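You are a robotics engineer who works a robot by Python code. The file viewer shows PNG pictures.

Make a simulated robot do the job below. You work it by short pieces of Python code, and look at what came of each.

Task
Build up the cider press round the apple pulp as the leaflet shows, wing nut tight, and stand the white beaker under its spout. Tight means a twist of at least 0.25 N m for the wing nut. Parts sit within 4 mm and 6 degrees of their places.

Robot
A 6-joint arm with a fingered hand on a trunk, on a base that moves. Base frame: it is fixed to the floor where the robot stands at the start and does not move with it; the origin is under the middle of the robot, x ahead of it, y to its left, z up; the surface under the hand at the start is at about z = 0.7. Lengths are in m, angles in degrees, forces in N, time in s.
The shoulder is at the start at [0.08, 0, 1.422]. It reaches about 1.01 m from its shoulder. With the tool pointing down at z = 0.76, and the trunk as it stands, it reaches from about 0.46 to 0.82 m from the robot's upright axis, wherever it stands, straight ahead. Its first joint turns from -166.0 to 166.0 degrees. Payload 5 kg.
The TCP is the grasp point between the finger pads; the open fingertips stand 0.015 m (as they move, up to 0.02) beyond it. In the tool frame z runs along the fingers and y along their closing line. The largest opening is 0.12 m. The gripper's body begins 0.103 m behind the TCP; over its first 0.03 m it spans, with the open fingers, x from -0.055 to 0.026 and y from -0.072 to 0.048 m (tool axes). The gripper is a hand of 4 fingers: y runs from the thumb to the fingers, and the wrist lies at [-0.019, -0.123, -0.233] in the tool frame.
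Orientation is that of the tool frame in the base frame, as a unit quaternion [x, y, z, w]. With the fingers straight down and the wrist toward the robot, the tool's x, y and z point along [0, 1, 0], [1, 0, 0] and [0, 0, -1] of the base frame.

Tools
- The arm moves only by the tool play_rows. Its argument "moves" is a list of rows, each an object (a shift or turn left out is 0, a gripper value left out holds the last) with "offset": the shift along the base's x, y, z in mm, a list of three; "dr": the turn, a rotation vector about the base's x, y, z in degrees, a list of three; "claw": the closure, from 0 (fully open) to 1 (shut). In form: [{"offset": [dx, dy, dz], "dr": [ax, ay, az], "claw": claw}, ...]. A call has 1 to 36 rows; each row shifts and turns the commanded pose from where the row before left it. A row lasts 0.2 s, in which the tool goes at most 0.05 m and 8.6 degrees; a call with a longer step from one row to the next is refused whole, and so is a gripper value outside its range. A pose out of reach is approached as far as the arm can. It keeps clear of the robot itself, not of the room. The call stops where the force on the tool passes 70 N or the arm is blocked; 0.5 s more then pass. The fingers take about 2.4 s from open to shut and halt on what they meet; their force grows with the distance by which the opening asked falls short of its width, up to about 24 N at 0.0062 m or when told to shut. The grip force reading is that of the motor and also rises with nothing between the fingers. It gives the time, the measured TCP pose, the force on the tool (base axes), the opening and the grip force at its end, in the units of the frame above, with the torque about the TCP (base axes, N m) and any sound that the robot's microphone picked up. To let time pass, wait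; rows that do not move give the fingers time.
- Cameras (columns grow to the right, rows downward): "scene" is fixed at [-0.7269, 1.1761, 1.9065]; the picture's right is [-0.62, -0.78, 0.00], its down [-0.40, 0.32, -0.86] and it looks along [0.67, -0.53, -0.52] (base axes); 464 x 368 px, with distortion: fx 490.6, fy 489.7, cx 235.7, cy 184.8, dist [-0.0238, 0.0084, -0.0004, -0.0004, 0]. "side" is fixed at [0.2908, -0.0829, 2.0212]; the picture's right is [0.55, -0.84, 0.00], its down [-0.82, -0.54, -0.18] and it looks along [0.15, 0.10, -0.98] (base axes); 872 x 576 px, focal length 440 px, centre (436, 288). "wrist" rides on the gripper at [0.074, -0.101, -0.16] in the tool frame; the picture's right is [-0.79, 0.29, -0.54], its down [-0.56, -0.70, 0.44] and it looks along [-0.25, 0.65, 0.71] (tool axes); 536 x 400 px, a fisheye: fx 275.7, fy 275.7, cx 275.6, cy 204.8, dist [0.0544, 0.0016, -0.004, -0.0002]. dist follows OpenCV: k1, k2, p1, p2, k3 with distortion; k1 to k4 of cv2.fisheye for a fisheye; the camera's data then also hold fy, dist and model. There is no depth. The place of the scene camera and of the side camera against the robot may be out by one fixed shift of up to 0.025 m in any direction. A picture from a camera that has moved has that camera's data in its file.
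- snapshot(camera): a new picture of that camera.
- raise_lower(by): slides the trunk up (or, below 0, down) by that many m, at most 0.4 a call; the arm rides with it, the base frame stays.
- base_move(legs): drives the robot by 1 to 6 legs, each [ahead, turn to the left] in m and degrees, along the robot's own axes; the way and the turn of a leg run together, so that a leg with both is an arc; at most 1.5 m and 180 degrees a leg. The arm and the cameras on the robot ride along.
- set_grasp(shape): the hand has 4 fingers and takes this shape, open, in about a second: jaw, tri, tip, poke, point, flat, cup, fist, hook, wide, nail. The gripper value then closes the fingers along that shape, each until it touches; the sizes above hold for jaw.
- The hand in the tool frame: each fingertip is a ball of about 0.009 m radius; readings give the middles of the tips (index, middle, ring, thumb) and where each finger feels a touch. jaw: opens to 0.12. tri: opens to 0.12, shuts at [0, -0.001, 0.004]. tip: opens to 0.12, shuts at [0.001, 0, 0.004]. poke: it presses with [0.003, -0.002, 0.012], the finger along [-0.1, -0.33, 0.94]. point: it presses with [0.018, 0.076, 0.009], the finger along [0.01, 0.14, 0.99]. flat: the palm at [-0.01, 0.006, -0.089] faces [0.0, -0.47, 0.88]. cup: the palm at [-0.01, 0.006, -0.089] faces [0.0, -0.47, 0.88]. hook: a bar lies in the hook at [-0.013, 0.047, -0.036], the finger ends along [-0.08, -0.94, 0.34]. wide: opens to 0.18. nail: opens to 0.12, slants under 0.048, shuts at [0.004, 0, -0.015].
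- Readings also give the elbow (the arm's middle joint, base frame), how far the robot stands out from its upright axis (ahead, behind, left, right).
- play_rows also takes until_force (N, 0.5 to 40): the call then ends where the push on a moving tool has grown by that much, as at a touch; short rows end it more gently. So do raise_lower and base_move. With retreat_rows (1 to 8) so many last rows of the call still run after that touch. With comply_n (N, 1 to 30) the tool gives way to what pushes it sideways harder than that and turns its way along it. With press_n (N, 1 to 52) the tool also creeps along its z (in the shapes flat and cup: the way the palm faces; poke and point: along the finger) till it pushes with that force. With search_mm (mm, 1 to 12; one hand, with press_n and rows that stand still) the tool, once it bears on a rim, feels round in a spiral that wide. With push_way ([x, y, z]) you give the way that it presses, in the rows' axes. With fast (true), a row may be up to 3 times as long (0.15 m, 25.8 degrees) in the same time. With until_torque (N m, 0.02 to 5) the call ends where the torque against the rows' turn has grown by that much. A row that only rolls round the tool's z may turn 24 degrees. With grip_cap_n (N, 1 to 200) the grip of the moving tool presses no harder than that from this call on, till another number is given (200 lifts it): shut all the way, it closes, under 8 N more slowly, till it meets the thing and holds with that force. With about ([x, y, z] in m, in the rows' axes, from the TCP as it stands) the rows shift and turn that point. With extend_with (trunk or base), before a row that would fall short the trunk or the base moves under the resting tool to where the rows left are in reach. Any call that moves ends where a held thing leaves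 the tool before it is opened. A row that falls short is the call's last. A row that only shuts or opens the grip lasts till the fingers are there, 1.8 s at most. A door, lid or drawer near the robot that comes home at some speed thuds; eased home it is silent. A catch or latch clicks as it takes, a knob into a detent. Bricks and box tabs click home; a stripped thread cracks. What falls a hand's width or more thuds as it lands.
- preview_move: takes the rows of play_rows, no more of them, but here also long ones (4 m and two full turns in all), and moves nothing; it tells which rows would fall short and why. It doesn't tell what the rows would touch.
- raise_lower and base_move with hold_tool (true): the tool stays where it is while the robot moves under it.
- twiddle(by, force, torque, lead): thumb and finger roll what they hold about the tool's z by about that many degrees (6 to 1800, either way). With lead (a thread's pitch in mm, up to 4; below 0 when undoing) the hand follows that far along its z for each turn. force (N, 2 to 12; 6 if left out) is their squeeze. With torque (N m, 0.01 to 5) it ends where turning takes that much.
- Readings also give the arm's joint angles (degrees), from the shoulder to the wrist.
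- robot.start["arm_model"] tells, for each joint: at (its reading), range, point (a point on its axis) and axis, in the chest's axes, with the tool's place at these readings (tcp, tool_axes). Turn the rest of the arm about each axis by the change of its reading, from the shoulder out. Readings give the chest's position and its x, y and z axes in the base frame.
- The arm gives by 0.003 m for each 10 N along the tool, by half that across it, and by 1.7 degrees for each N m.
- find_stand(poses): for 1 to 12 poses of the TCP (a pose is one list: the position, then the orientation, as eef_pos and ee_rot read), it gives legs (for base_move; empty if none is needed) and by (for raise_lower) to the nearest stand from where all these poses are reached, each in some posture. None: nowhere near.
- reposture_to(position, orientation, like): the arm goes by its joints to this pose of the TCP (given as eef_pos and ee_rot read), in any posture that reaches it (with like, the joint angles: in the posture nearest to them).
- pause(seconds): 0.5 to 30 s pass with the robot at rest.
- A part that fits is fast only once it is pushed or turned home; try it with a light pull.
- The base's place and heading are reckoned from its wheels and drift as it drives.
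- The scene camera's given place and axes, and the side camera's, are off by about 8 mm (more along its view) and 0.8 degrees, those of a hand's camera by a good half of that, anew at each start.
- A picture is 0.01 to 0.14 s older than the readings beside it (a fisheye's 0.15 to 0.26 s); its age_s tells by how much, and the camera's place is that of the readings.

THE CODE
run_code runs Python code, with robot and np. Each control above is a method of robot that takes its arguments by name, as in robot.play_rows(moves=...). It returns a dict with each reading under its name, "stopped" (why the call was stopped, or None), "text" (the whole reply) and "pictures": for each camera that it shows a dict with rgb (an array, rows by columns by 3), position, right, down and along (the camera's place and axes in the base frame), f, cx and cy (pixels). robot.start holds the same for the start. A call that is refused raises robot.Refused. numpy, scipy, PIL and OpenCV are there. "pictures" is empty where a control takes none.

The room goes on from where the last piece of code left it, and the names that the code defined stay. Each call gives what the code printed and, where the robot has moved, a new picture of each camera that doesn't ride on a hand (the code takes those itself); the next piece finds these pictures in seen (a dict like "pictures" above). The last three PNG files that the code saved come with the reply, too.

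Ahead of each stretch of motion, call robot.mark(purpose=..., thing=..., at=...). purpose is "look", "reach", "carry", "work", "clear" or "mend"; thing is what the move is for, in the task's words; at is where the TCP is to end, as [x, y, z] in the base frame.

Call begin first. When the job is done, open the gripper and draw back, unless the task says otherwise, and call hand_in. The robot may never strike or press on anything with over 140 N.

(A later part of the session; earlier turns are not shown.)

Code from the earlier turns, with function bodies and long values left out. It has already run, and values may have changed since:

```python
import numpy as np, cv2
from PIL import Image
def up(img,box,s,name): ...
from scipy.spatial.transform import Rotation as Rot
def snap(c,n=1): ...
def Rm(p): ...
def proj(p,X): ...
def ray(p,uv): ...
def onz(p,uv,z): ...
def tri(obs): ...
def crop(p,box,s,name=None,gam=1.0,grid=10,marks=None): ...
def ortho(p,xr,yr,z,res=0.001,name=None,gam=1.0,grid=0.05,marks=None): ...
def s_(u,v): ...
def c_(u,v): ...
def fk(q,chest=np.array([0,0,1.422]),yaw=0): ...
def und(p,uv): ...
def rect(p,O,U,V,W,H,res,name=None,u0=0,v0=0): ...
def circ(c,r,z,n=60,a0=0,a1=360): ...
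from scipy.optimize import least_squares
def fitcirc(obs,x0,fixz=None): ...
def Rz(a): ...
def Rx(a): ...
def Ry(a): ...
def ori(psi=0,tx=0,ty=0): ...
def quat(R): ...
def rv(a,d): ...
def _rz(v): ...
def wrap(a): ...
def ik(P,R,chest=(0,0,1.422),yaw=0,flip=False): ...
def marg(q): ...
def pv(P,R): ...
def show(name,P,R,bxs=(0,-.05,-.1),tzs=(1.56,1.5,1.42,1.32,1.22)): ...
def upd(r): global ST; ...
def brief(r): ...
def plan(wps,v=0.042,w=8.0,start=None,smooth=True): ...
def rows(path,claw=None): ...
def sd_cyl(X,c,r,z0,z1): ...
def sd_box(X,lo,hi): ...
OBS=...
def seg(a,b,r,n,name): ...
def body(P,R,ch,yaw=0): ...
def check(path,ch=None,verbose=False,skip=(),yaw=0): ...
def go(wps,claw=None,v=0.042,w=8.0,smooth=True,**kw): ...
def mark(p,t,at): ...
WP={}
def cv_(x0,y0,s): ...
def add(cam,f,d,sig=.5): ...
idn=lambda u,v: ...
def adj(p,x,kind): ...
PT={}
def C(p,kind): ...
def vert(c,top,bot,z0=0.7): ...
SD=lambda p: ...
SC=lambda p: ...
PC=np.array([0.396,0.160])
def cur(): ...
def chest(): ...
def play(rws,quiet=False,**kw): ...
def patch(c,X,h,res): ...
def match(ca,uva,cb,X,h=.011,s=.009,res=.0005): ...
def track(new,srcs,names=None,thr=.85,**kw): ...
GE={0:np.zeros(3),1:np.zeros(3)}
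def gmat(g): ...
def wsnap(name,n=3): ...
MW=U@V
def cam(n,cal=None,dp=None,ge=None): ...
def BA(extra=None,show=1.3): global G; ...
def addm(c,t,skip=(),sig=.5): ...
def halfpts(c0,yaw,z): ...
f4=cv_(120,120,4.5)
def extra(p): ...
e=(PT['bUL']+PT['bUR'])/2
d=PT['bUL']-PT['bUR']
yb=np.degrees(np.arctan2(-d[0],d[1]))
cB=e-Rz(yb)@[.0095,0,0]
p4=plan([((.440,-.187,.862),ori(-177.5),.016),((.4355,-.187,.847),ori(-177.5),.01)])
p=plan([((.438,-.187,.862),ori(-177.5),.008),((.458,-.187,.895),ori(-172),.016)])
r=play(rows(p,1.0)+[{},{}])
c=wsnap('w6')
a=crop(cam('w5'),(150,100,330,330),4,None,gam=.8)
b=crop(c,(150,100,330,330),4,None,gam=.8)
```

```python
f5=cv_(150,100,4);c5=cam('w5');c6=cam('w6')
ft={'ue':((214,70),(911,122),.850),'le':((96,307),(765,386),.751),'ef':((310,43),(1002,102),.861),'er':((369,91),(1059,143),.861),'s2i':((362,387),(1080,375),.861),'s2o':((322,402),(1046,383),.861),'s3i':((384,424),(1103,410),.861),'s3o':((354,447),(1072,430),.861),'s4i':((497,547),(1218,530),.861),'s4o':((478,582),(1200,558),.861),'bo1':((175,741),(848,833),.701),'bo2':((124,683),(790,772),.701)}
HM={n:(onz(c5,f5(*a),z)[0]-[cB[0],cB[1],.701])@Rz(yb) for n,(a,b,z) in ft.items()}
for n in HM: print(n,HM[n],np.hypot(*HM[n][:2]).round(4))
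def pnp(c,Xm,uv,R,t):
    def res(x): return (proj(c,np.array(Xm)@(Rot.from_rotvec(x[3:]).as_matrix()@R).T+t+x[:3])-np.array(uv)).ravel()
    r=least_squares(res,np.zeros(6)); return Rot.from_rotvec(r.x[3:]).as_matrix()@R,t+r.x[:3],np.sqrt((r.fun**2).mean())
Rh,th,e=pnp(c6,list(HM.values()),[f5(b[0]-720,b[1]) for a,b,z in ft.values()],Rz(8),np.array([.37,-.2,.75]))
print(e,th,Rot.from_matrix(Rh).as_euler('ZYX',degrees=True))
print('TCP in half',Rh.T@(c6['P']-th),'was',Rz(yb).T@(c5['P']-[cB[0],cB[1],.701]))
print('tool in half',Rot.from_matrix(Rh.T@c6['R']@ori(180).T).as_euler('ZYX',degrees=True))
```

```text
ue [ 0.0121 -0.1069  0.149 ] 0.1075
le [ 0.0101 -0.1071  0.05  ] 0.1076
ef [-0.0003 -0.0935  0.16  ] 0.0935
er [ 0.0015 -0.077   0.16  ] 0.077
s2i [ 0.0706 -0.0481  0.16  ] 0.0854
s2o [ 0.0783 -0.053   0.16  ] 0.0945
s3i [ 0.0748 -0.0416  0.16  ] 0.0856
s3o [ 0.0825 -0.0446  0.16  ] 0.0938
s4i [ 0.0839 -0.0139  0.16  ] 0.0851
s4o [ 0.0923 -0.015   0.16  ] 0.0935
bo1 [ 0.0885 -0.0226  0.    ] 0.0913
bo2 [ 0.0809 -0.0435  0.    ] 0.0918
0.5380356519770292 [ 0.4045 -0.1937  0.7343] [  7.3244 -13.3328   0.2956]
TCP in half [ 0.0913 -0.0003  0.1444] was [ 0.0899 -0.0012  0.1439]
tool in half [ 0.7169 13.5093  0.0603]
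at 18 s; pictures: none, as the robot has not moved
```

```python
def halfcloud():
    L=[]
    for z in np.linspace(0,.16,5):
        for a in np.radians(np.arange(-70,71,10)): L+=[[r*np.cos(a),r*np.sin(a),z] for r in(.0855,.096)]
        L+=[[x,s*y,z] for s in(-1,1) for x in(.001,.026) for y in(.078,.095)]
    L+=[[x,s*.117,z] for s in(-1,1) for x in(.001,.02) for z in(.03,.05,.13,.15)]
    return np.array(L)
HC=halfcloud()
Rrel=c6['R'].T@Rh; trel=c6['R'].T@(th-c6['P'])
def heldcheck(path,cloud,skip=()):
    best={}
    for k,(P,R) in enumerate(path):
        X=P+cloud@R.T
        for n,f in OBS.items():
            if n in skip: continue
            d=f(X).min()
            if d<best.get(n,(9,))[0]: best[n]=(round(float(d),3),k)
    print('held',{n:b for n,b in best.items() if b[0]<.05})
OBS.pop('B')
OBS['beaker']=lambda X:sd_cyl(X,(.558,-.235),.03,.7,.796)
OBS['pulp']=lambda X:sd_cyl(X,PC,.074,.8,.949)
OBS['tray']=lambda X:np.minimum(sd_cyl(X,PC,.136,.8,.843),sd_box(X,(.22,.14,.8),(.3,.18,.843)))
cl=HC@Rrel.T+trel
p=plan([((.462,-.165,.915),ori(-150)),((.445,-.14,.955),ori(-115)),((.425,-.13,1.0),ori(-75)),((.41,-.14,1.03),ori(-30))],w=7);check(p,None,True);heldcheck(p,cl)
e=(p[-1][0]-[.2,0,0],p[-1][1])
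p2=plan([((.225,-.03,1.035),ori(0)),((.235,.10,1.035),ori(0)),((.25,.16,1.03),ori(0,-6))],start=e);check(p2,(-.25,0,1.56),True);heldcheck(p2,cl)
print(ori(0,-20),ik((.306,.16,.965),ori(0,-20),(-.25,0,1.56)))
```

```text
0 [ 0.4597 -0.1877  0.8958] [  15.   32.    0.   47.  -15. -113.  155.] m2
1 [ 0.4599 -0.1859  0.8973] [  15.   31.    0.   48.  -16. -113.  153.] m2
2 [ 0.4604 -0.1807  0.9017] [  13.   29.    0.   52.  -18. -114.  149.] m1
3 [ 0.4611 -0.1737  0.9076] [  12.   27.    0.   57.  -21. -115.  143.] m0
4 [ 0.4611 -0.1671  0.9139] [  10.   24.    0.   62.  -24. -115.  137.] m-0
5 [ 0.4593 -0.1615  0.921 ] [   8.   22.    0.   68.  -27. -116.  131.] m-1
6 [ 0.4562 -0.1565  0.9286] [   7.   19.    0.   73.  -30. -115.  124.] m-0
7 [ 0.4529 -0.1517  0.9363] [   5.   16.    0.   78.  -32. -115.  117.] m0
8 [ 0.4497 -0.1469  0.944 ] [   4.   14.    0.   83.  -35. -114.  111.] m1
9 [ 0.4464 -0.1425  0.9517] [   3.   11.    0.   88.  -36. -112.  105.] m3
10 [ 0.443  -0.1394  0.9594] [   2.    9.    0.   93.  -37. -110.   98.] m5
11 [ 0.4397 -0.1373  0.967 ] [   2.    6.    0.   97.  -38. -108.   92.] m7
12 [ 0.4363 -0.1356  0.9746] [   2.    4.    0.  101.  -38. -106.   85.] m9
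13 [ 0.4329 -0.134   0.9822] [   2.    2.    0.  105.  -38. -103.   79.] m12
14 [ 0.4295 -0.1323  0.9898] [   2.   -0.    0.  109.  -37. -100.   73.] m15
15 [ 0.4263 -0.1311  0.9969] [  2.  -3.   0. 112. -36. -97.  66.] m18
16 [ 0.4236 -0.1313  1.0027] [  4.  -5.   0. 116. -34. -94.  59.] m21
17 [ 0.4213 -0.1325  1.0075] [  5.  -6.   0. 118. -31. -90.  52.] m25
18 [ 0.419 -0.134  1.012] [  8.  -8.   0. 120. -27. -87.  45.] m27
19 [ 0.4168 -0.1355  1.0165] [ 10.  -9.   0. 122. -23. -84.  37.] m25
20 [ 0.4145 -0.137   1.021 ] [ 13. -10.   0. 124. -18. -81.  28.] m23
21 [ 0.4123 -0.1385  1.0255] [ 16. -11.   0. 126. -12. -80.  19.] m21
22 [ 0.4106 -0.1396  1.0289] [ 19. -11.   0. 126.  -8. -79.  12.] m21
23 [ 0.41 -0.14  1.03] [ 20. -11.   0. 127.  -6. -79.   9.] m20
rows 23 joint margin (np.float64(-0.6), 5, array([   8.,   22.,    0.,   68.,  -27., -116.,  131.])) elbow (np.float64(0.041), np.float64(0.013), 22) {}
held {'table': (0.034, 0), 'beaker': (0.018, 9)}
0 [ 0.21 -0.14  1.03] [ 20. -12.   0. 127.  -6. -79.   9.] m20
1 [ 0.2109 -0.1332  1.0303] [ 19. -12.   0. 127.  -5. -79.   8.] m20
2 [ 0.2137 -0.1128  1.0312] [ 18. -12.   0. 127.  -3. -78.   5.] m20
3 [ 0.2174 -0.0857  1.0325] [ 15. -12.   0. 128.   0. -78.  -0.] m19
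4 [ 0.2211 -0.0585  1.0337] [ 13. -12.   0. 128.   3. -79.  -5.] m19
5 [ 0.2246 -0.0286  1.0346] [  9. -12.   0. 128.   4. -79.  -6.] m19
6 [0.2278 0.0069 1.035 ] [  3. -12.   0. 128.   1. -79.  -2.] m19
7 [0.2308 0.0456 1.035 ] [ -5. -11.   0. 128.  -3. -79.   5.] m19
8 [0.2348 0.0842 1.0345] [-13. -10.   0. 126.  -8. -79.  12.] m21
9 [0.2412 0.1223 1.0328] [-20.  -9.   0. 124. -13. -77.  19.] m23
10 [0.2477 0.1506 1.0308] [-26.  -9.   0. 122. -17. -75.  24.] m25
11 [0.25 0.16 1.03] [-27.  -8.   0. 121. -19. -74.  26.] m26
rows 11 joint margin (np.float64(18.9), 4, array([ 13., -12.,   0., 128.,   3., -79.,  -5.])) elbow (np.float64(0.032), np.float64(0.011), 4) {}
held {'pulp': (0.013, 8), 'tray': (0.03, 6)}
[[ 0.      0.9397  0.342 ]
 [ 1.      0.      0.    ]
 [ 0.      0.342  -0.9397]] [-26.5994  -9.3146   0.     104.0933 -31.8118 -45.4274  38.7863]
at 18 s; pictures: none, as the robot has not moved
```

```python
p=plan([((.462,-.165,.906),ori(-150)),((.444,-.14,.943),ori(-115)),((.425,-.13,1.0),ori(-75)),((.41,-.14,1.035),ori(-25))],w=6);check(p);heldcheck(p,cl)
r=play(rows(p,1.0))
if not r['stopped'] and r['grasp_force']>15:
    c=wsnap('w7')
    r=upd(robot.base_move(legs=[[-0.2,0]]));brief(r);print(r['robot x, y, heading'],r['chest position'],r['fingertips'])
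    epoch=2;GE[2]=GE[1].copy()
    c=wsnap('w8')
    crop(cam('w7'),(0,0,536,400),2.4,'a.png',gam=.8,grid=20,marks=list(PT.values()));
    crop(c,(0,0,536,400),2.4,'b.png',gam=.8,grid=20,marks=list(PT.values()));
```

```text
rows 27 joint margin (np.float64(1.0), 6, array([   8.,   21.,    0.,   68.,  -28., -114.,  129.])) elbow (np.float64(0.042), np.float64(0.013), 25) {}
held {'table': (0.034, 0), 'beaker': (0.014, 9)}
t 23.9 stop: None P [ 0.4085 -0.1403  1.0356] zax [-0.0055  0.0012 -1.    ] yax [ 0.9063 -0.4226 -0.0055] F [0.2, -0.9, -4.5] T [0.04, 0.1, 0.02] w 0.0087 g 24.0 chest 1.5593
    touch: [[0.0116, 0.0088, 0.003], [-0.0115, 0.0083, 0.0029], -, [0.0013, -0.0053, 0.0034]]
    joint angles: [22.1, -10.8, 0.0, 127.4, -1.7, -80.0, 2.4]
    joints allow a turn about the tool's z of: [70.0, -80.0]
t 26.3 stop: None P [ 0.2007 -0.1396  1.0357] zax [-0.0094  0.0035 -0.9999] yax [ 0.9086 -0.4176 -0.01  ] F [0.9, 0.0, -5.2] T [0.06, 0.14, 0.01] w 0.0087 g 24.5 chest 1.5598
    touch: [[0.0127, 0.0097, 0.0047], [-0.0116, 0.0076, 0.0023], -, [0.0008, -0.0047, 0.004]]
    joint angles: [22.1, -10.8, 0.0, 127.4, -1.8, -80.0, 2.6]
[-0.2589, -0.0011, 0.5] [-0.2592, -0.0022, 1.5598] [[0.011, 0.0148, 0.0055], [-0.0106, 0.0136, 0.0047], [-0.033, -0.005, -0.0781], [-0.0003, -0.012, 0.0033]]
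at 26 s; pictures: scene, side, a.png, b.png
```

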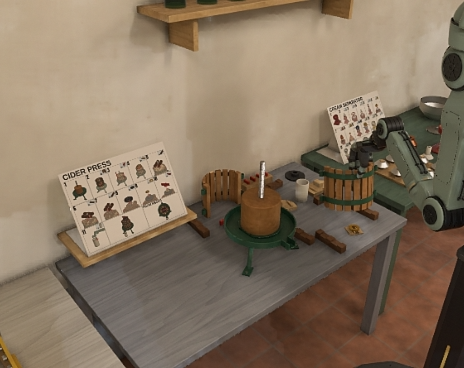

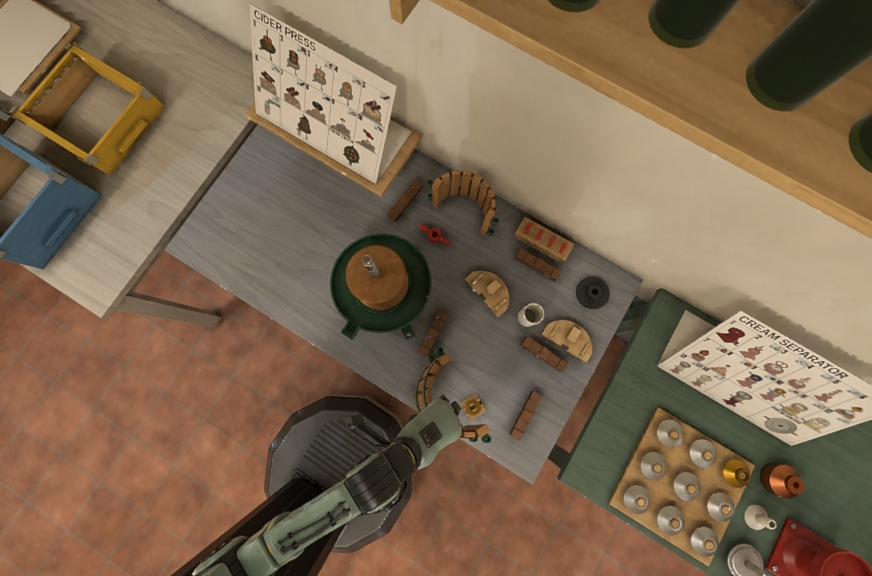

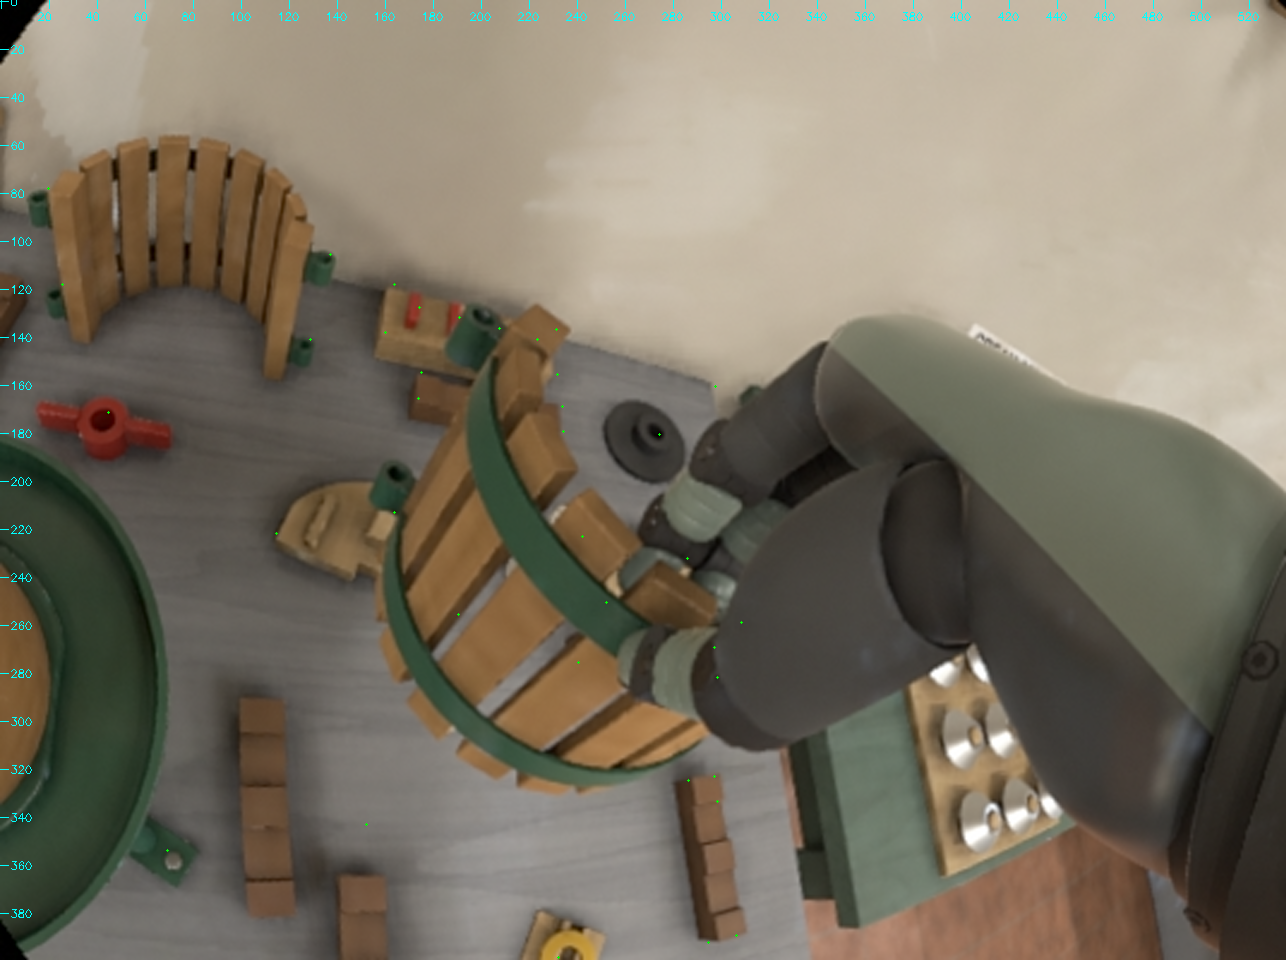

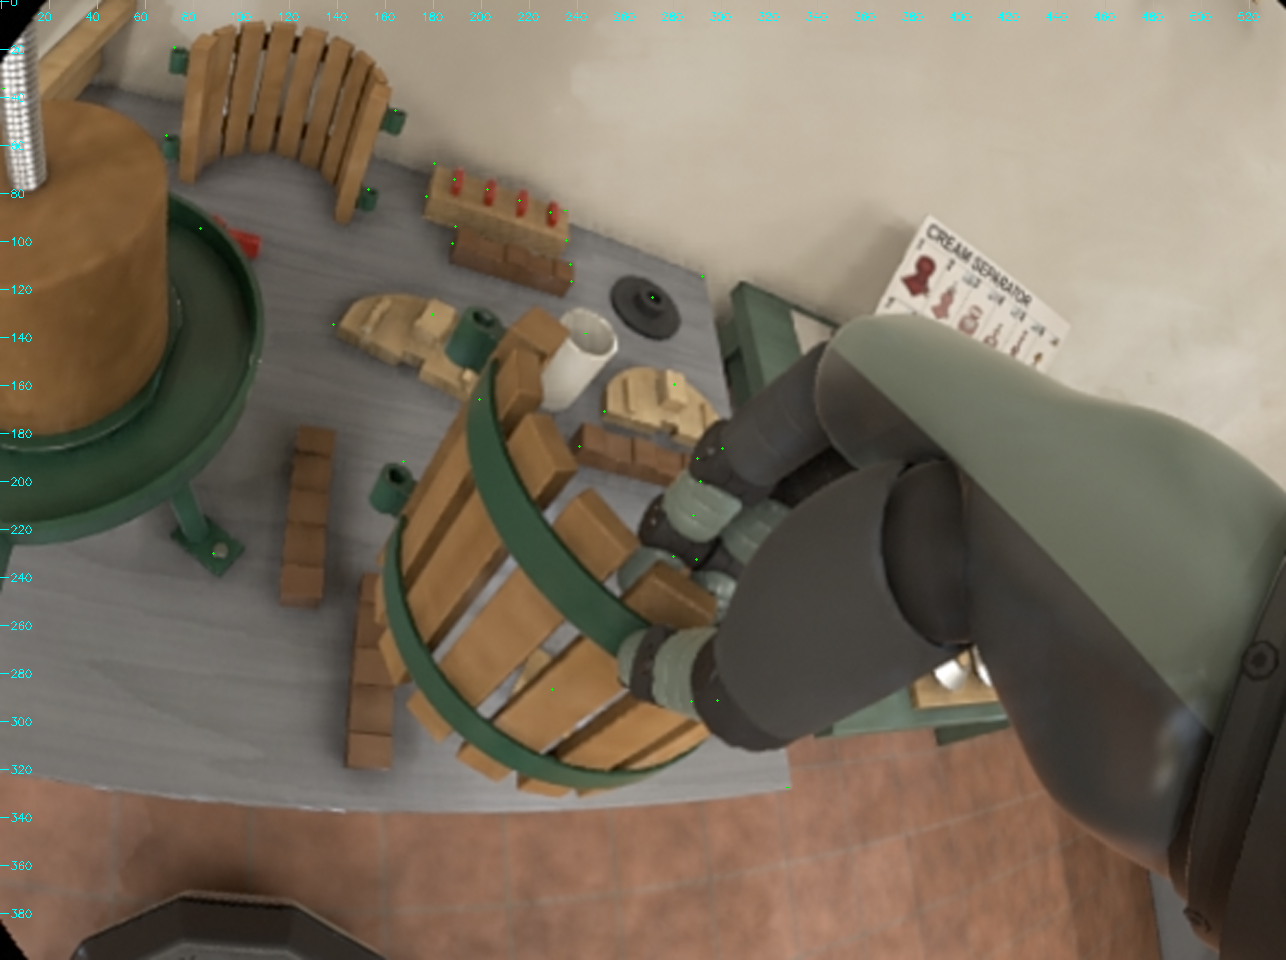

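```python
f=cv_(0,0,2.4)
add('w7',f,dict(aUL=(39,195),aUR=(323,256),aLL=(54,294),aLR=(303,343),nut=(102,418),b1L=(278,540),fR=(174,860),plate=(654,432),tc=(711,382),rFL=(386,289),kFL=(416,374),p1=(414,306),k3FR=(721,774),k3FL=(691,778),k3NR=(746,932),k3NL=(715,938)),.7)
add('w8',f,dict(aUL=(178,51),aUR=(396,112),aLL=(170,138),aLR=(370,190),b1L=(339,325),fR=(220,551),plate=(652,299),tc=(703,277),tn=(790,779),rFL=(436,165),p1=(458,178),p2=(490,189),p3=(523,200),p4=(553,211),beak=(588,333),b2H=(676,383),b2L=(607,410)),.7)
BA(extra)
for n in ('aUL','aUR','aLL','sp','tc','tn','kFL','beak','wash','nut','fR'): print(n,PT[n])
for n in WP: print(n,np.degrees(Rot.from_matrix(Rm(WP[n]).T@MW@WP[n]['R'].T).as_rotvec()),WP[n]['R'].T@(WP[n]['position']-WP[n]['P']))
```

```text
scene rms 0.31   []
side rms 0.30   [('kNR', [1.5, -0.5])]
w0 rms 0.70 [ 0.3 -0.1 -0.1] [-0.04  0.05 -0.11] [('t0m', [-1.7, 0.1]), ('t0t', [2.0, -2.3])]
w1 rms 0.32 [-0.2  0.3  0.1] [-0.02  0.05  0.07] []
w2 rms 0.26 [0.6 0.  0. ] [-0.06 -0.08 -0.  ] []
w3 rms 0.45 [-0.7 -0.3  0.4] [-0.07  0.12  0.05] [('tn', [0.0, 1.3])]
w4 rms 0.42 [ 0.4  0.2 -0.3] [ 0.08 -0.2   0.22] []
w7 rms 0.55 [ 0.2  0.1 -0.3] [ 0.1  -0.11 -0.75] [('k3FR', [-1.3, -0.1])]
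w8 rms 0.35 [-0.   0.   0.2] [ 0.02 -0.06 -0.  ] []
wrist [-0.5 -2.1 -4.3] [0.06 0.62 0.52] +- [0.8 0.9 1.3] [0.11 0.09 0.19]
side [ -3.2   1.4 -11.7] [-0.4  -0.01  0.16] +- [4.6 4.  2.8] [0.16 0.19 0.19]
scene [-11.   14.4  -3.8] [-0.68  0.06  0.09] +- [7.3 6.7 6.6] [0.18 0.21 0.2 ]
epoch 1 [1.4 3.2] -0.37
epoch 2 [-5.6  4.6] -0.24
aUL [0.7047 0.2061 0.8479]
aUR [ 0.7108 -0.0087  0.848 ]
aLL [0.7047 0.2066 0.7485]
sp [0.3953 0.161  1.0942]
tc [ 0.8486 -0.4707  0.7025]
tn [ 0.1706 -0.4892  0.7032]
kFL [ 0.7224 -0.1104  0.73  ]
beak [ 0.559  -0.2362  0.794 ]
wash [ 0.2522 -0.2387  0.7184]
nut [0.6164 0.1324 0.7267]
fR [0.3225 0.0297 0.7072]
w0 [0.006  0.0311 0.1678] [ 0.0751 -0.1014 -0.1596]
w1 [-0.0058 -0.0753 -0.0047] [ 0.0748 -0.1021 -0.1597]
w2 [ 0.1254  0.0438 -0.0262] [ 0.0734 -0.1023 -0.1591]
w3 [-0.0754  0.     -0.1371] [ 0.0728 -0.1014 -0.1598]
w4 [0. 0. 0.] [ 0.0738 -0.1016 -0.1575]
w5 [0. 0. 0.] [ 0.0731 -0.1014 -0.1602]
w6 [0. 0. 0.] [ 0.073  -0.1011 -0.1593]
w7 [0. 0. 0.] [ 0.0734 -0.1016 -0.1599]
w8 [0. 0. 0.] [ 0.0758 -0.1015 -0.1592]
at 26 s; pictures: none, as the robot has not moved
```

```python
rr=robot.snapshot(camera='wrist');pn=rr['pictures']['wrist'];print({k:v for k,v in pn.items() if k!='rgb'});print({k:WP['w8'][k] for k in('position','right','down','along','age_s')});print(rr.keys(),rr['text'])
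g=lambda im:cv2.cvtColor(im.astype(np.float32),cv2.COLOR_RGB2GRAY)
for box in [(60,0,180,100),(100,160,150,260),(190,110,260,290),(360,80,450,140)]:
    x0,y0,x1,y1=box; print(cv2.phaseCorrelate(g(WP['w8']['f32'])[y0:y1,x0:x1].copy(),g(pn['rgb'])[y0:y1,x0:x1].copy(),cv2.createHanningWindow((x1-x0,y1-y0),cv2.CV_32F)))
for n in ['w4','w5','w6','w7','w8']:
    p=WP[n]; P,R,_=fk(p['q'],np.array([0,0,0])); print(n,p['P']-P,np.degrees(Rot.from_matrix(p['R']@R.T).as_rotvec()))
```

```text
{'position': array([ 0.1419, -0.0291,  1.1957]), 'right': array([-0.0612, -0.8391,  0.5404]), 'down': array([-0.8728, -0.2177, -0.4369]), 'along': array([ 0.4842, -0.4984, -0.7191]), 'f': 275.7, 'cx': 275.6, 'cy': 204.8, 'fy': 275.7, 'dist': array([ 0.0544,  0.0016, -0.004 , -0.0002]), 'model': 'fisheye', 'age_s': 0.229}
{'position': array([ 0.1419, -0.0291,  1.1957]), 'right': array([-0.0612, -0.8391,  0.5404]), 'down': array([-0.8728, -0.2177, -0.4369]), 'along': array([ 0.4842, -0.4984, -0.7191]), 'age_s': 0.229}
dict_keys(['stopped', 'text', 'taken', 'pictures']) taken
((-0.02616966958322564, 0.009819221958927926), 0.9704415249824524)
((0.05256401770220975, -0.028175536144118496), 0.9642051803588867)
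((0.025633243001763617, 0.03497558022689873), 0.9842197223577971)
((-0.0165528557462693, 0.006474762076912555), 0.9994063450230493)
w4 [-0.0521  0.0004  1.5606] [-0.1248  0.0693 -0.0651]
w5 [-0.0516 -0.      1.5592] [0.0009 0.0849 0.0525]
w6 [-0.0505  0.0003  1.5598] [-0.059  -0.0429  0.0255]
w7 [-0.0509  0.0001  1.5588] [ 0.0793  0.1049 -0.1561]
w8 [-0.2587  0.0008  1.5589] [0.0974 0.0634 0.4465]
at 26 s; pictures: none, as the robot has not moved
```

```python
STILL=[{},{}]
LOOSE={'w1','w2','w4','w7'}
OBS['pulp']=lambda X:sd_cyl(X,PC,.074,.8,.949)
p2=plan([((.222,-.03,1.035),ori(0)),((.228,.09,1.035),ori(0)),((.25,.16,1.028),ori(0,-8))],v=.036,w=6);check(p2);heldcheck(p2,cl)
r=play(rows(p2,1.0)+STILL)
c=wsnap('w9');sd9=snap('side',3);sc9=snap('scene',3)
crop(c,(0,0,536,400),2.4,'a.png',gam=.7,grid=20,marks=list(PT.values()));
crop(sc9,(215,150,330,285),8,'b.png',gam=.6);
crop(sd9,(300,225,440,385),7,'c.png',gam=.6);
```

```text
rows 12 joint margin (np.float64(19.6), 2, array([ 19., -11.,   0., 127.,   0., -80.,  -0.])) elbow (np.float64(0.042), np.float64(0.011), 3) {}
held {'pulp': (0.015, 10), 'tray': (0.03, 6)}
t 29.4 stop: None P [0.2506 0.1612 1.028 ] zax [ 0.1382 -0.0003 -0.9904] yax [0.9904 0.     0.1382] F [0.1, -0.6, -4.8] T [-0.01, 0.17, 0.0] w 0.0076 g 24.3 chest 1.5601000000000005
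    mean force: [0.02, 0.16, -5.08]
    touch: [[0.0115, 0.0083, 0.0032], [-0.0112, 0.007, 0.0028], -, [0.0014, -0.0078, 0.005]]
    joint angles: [-25.8, -7.6, 0.0, 119.6, -19.0, -71.1, 25.3]
    joints allow a turn about the tool's z of: [70.0, -120.0]
at 29 s; pictures: scene, side, a.png, b.png, c.png
```

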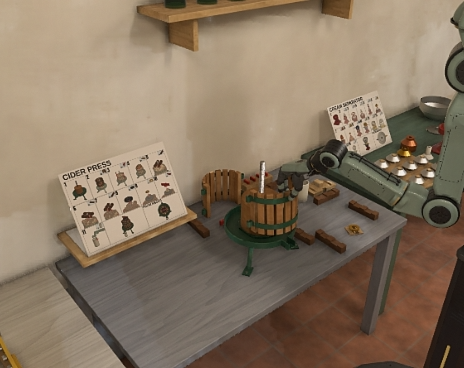

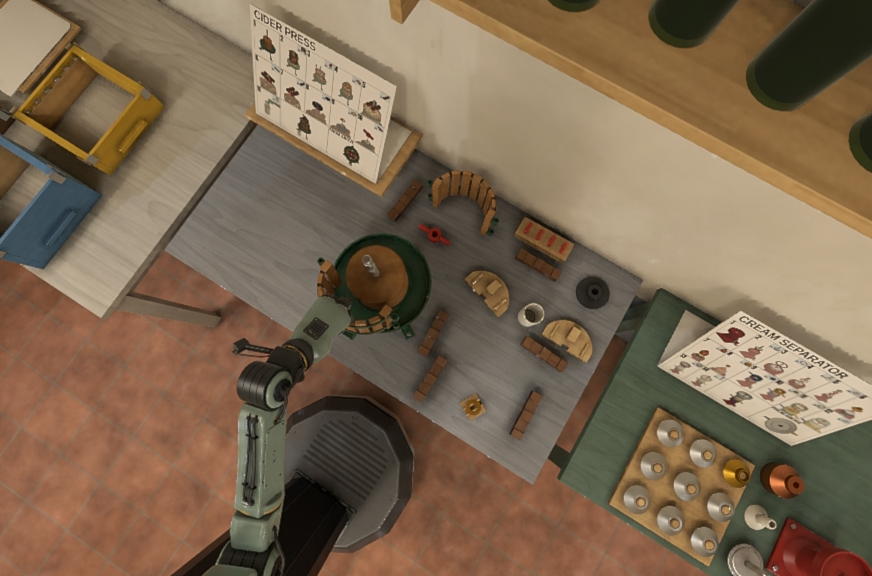

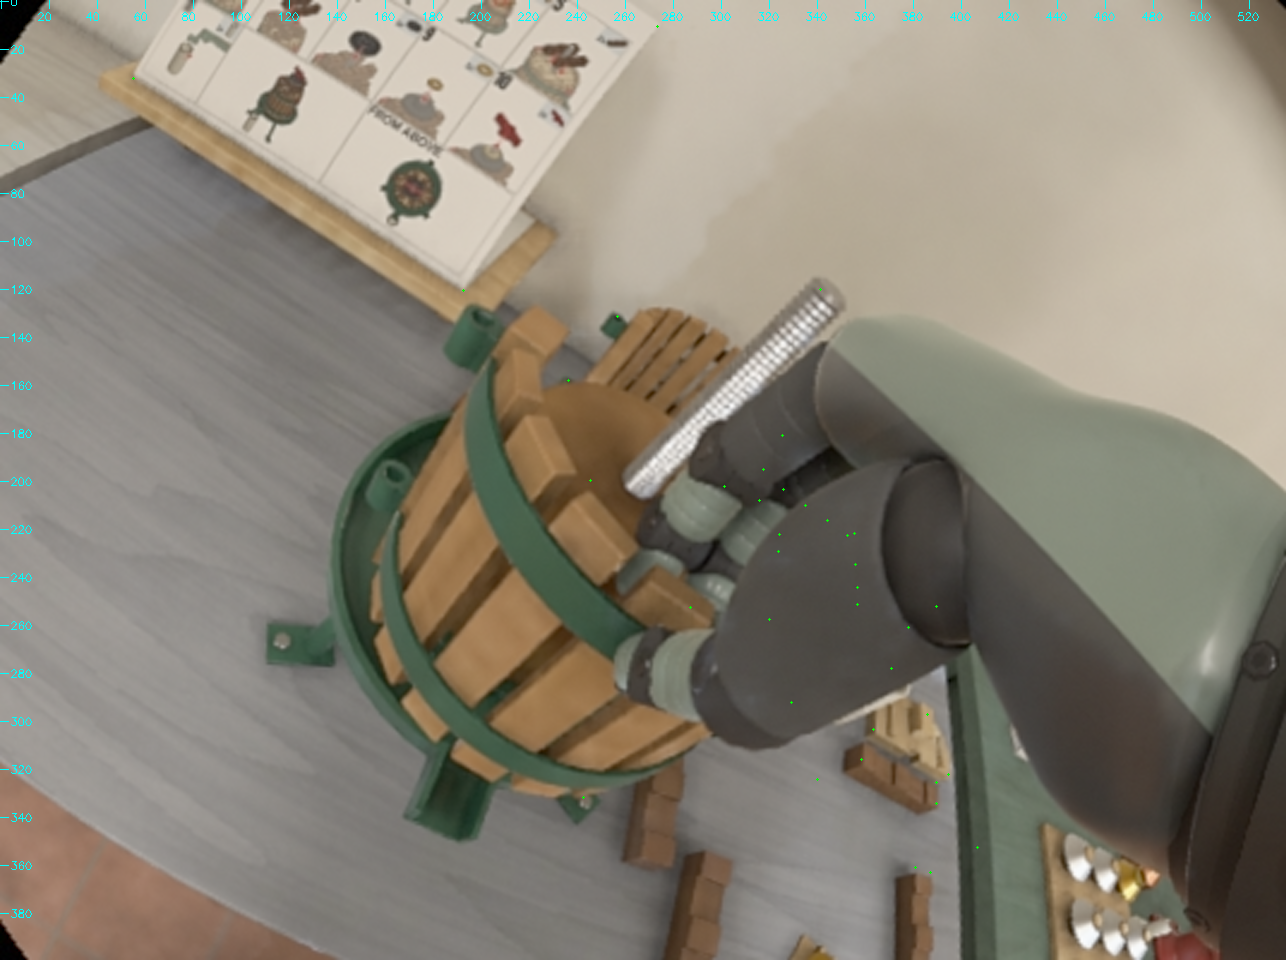

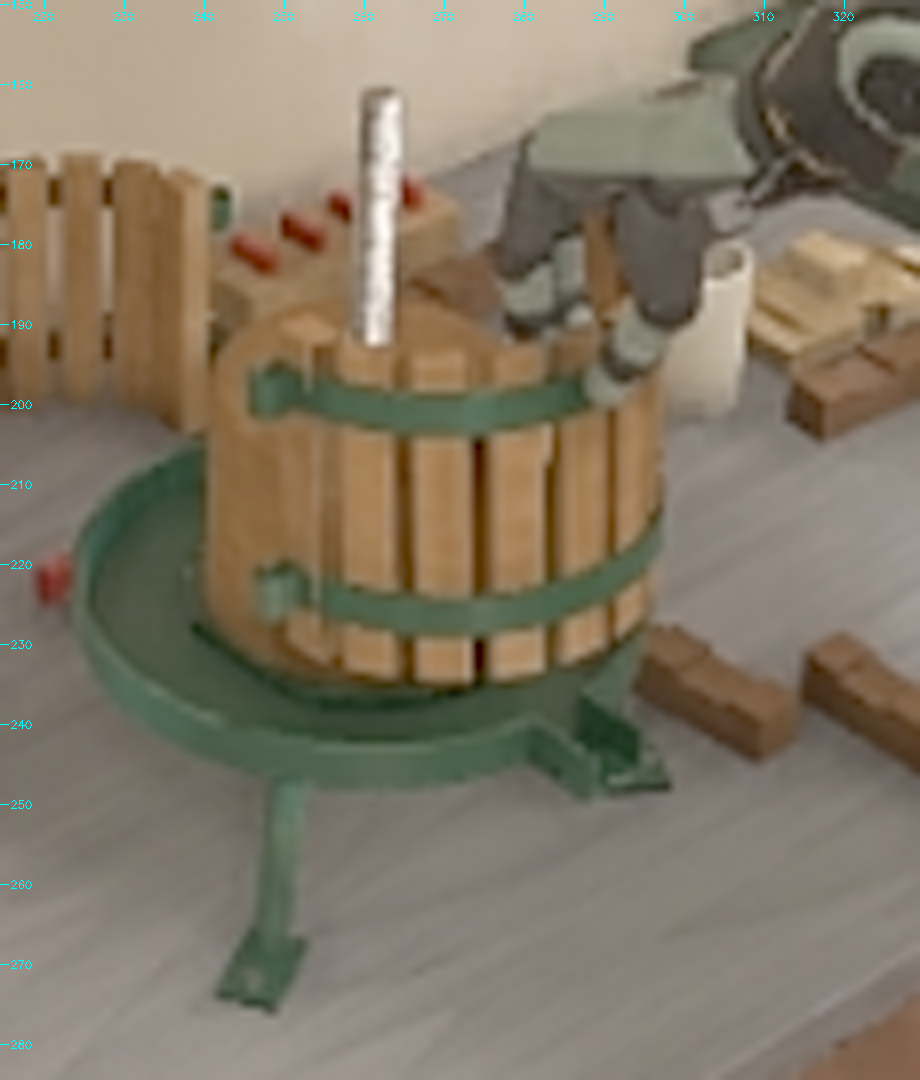

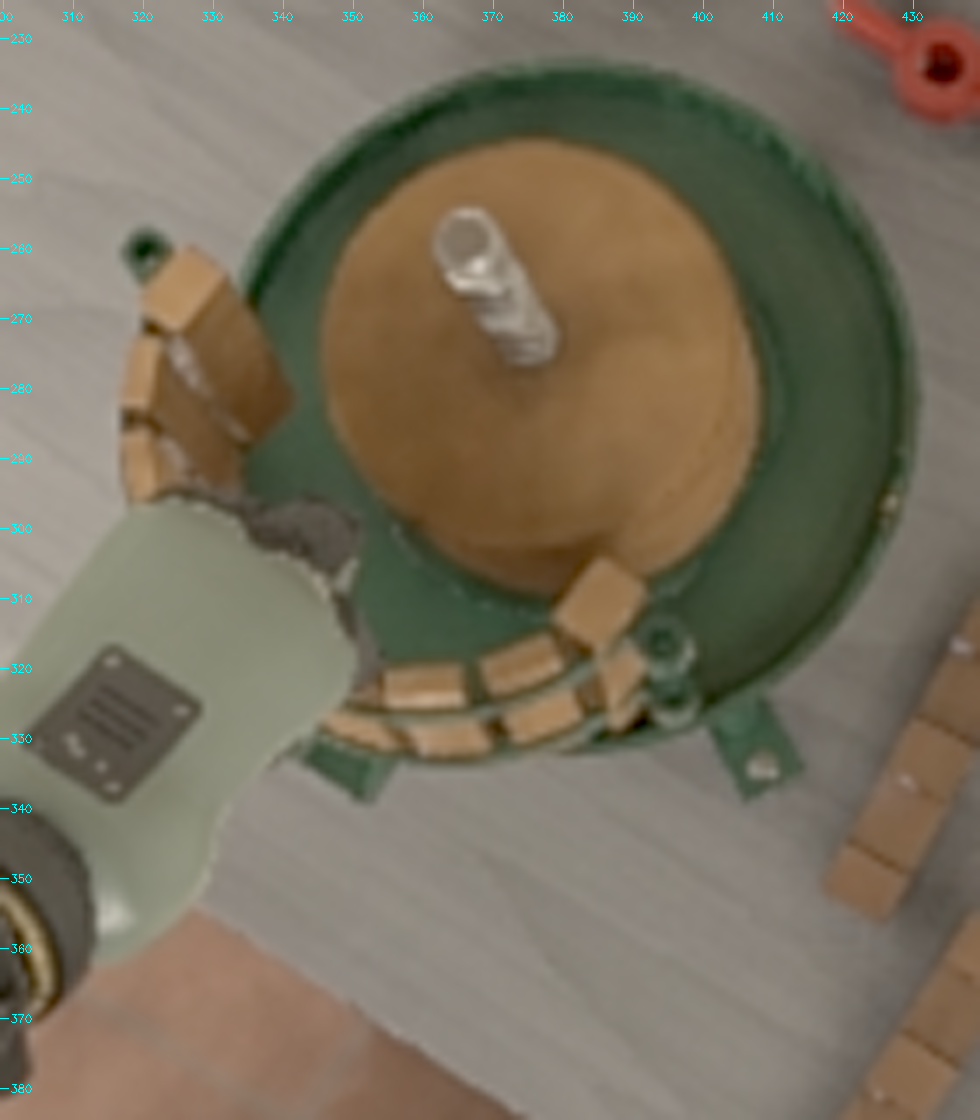

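```python
crop(c,(100,105,360,360),5,'a.png',gam=.7);
crop(cam('w8'),(0,10,130,250),5,'b.png',gam=.6);
crop(cam('w7'),(0,160,100,400),5,'c.png',gam=.6);
```

```text
at 29 s; pictures: a.png, b.png, c.png
```

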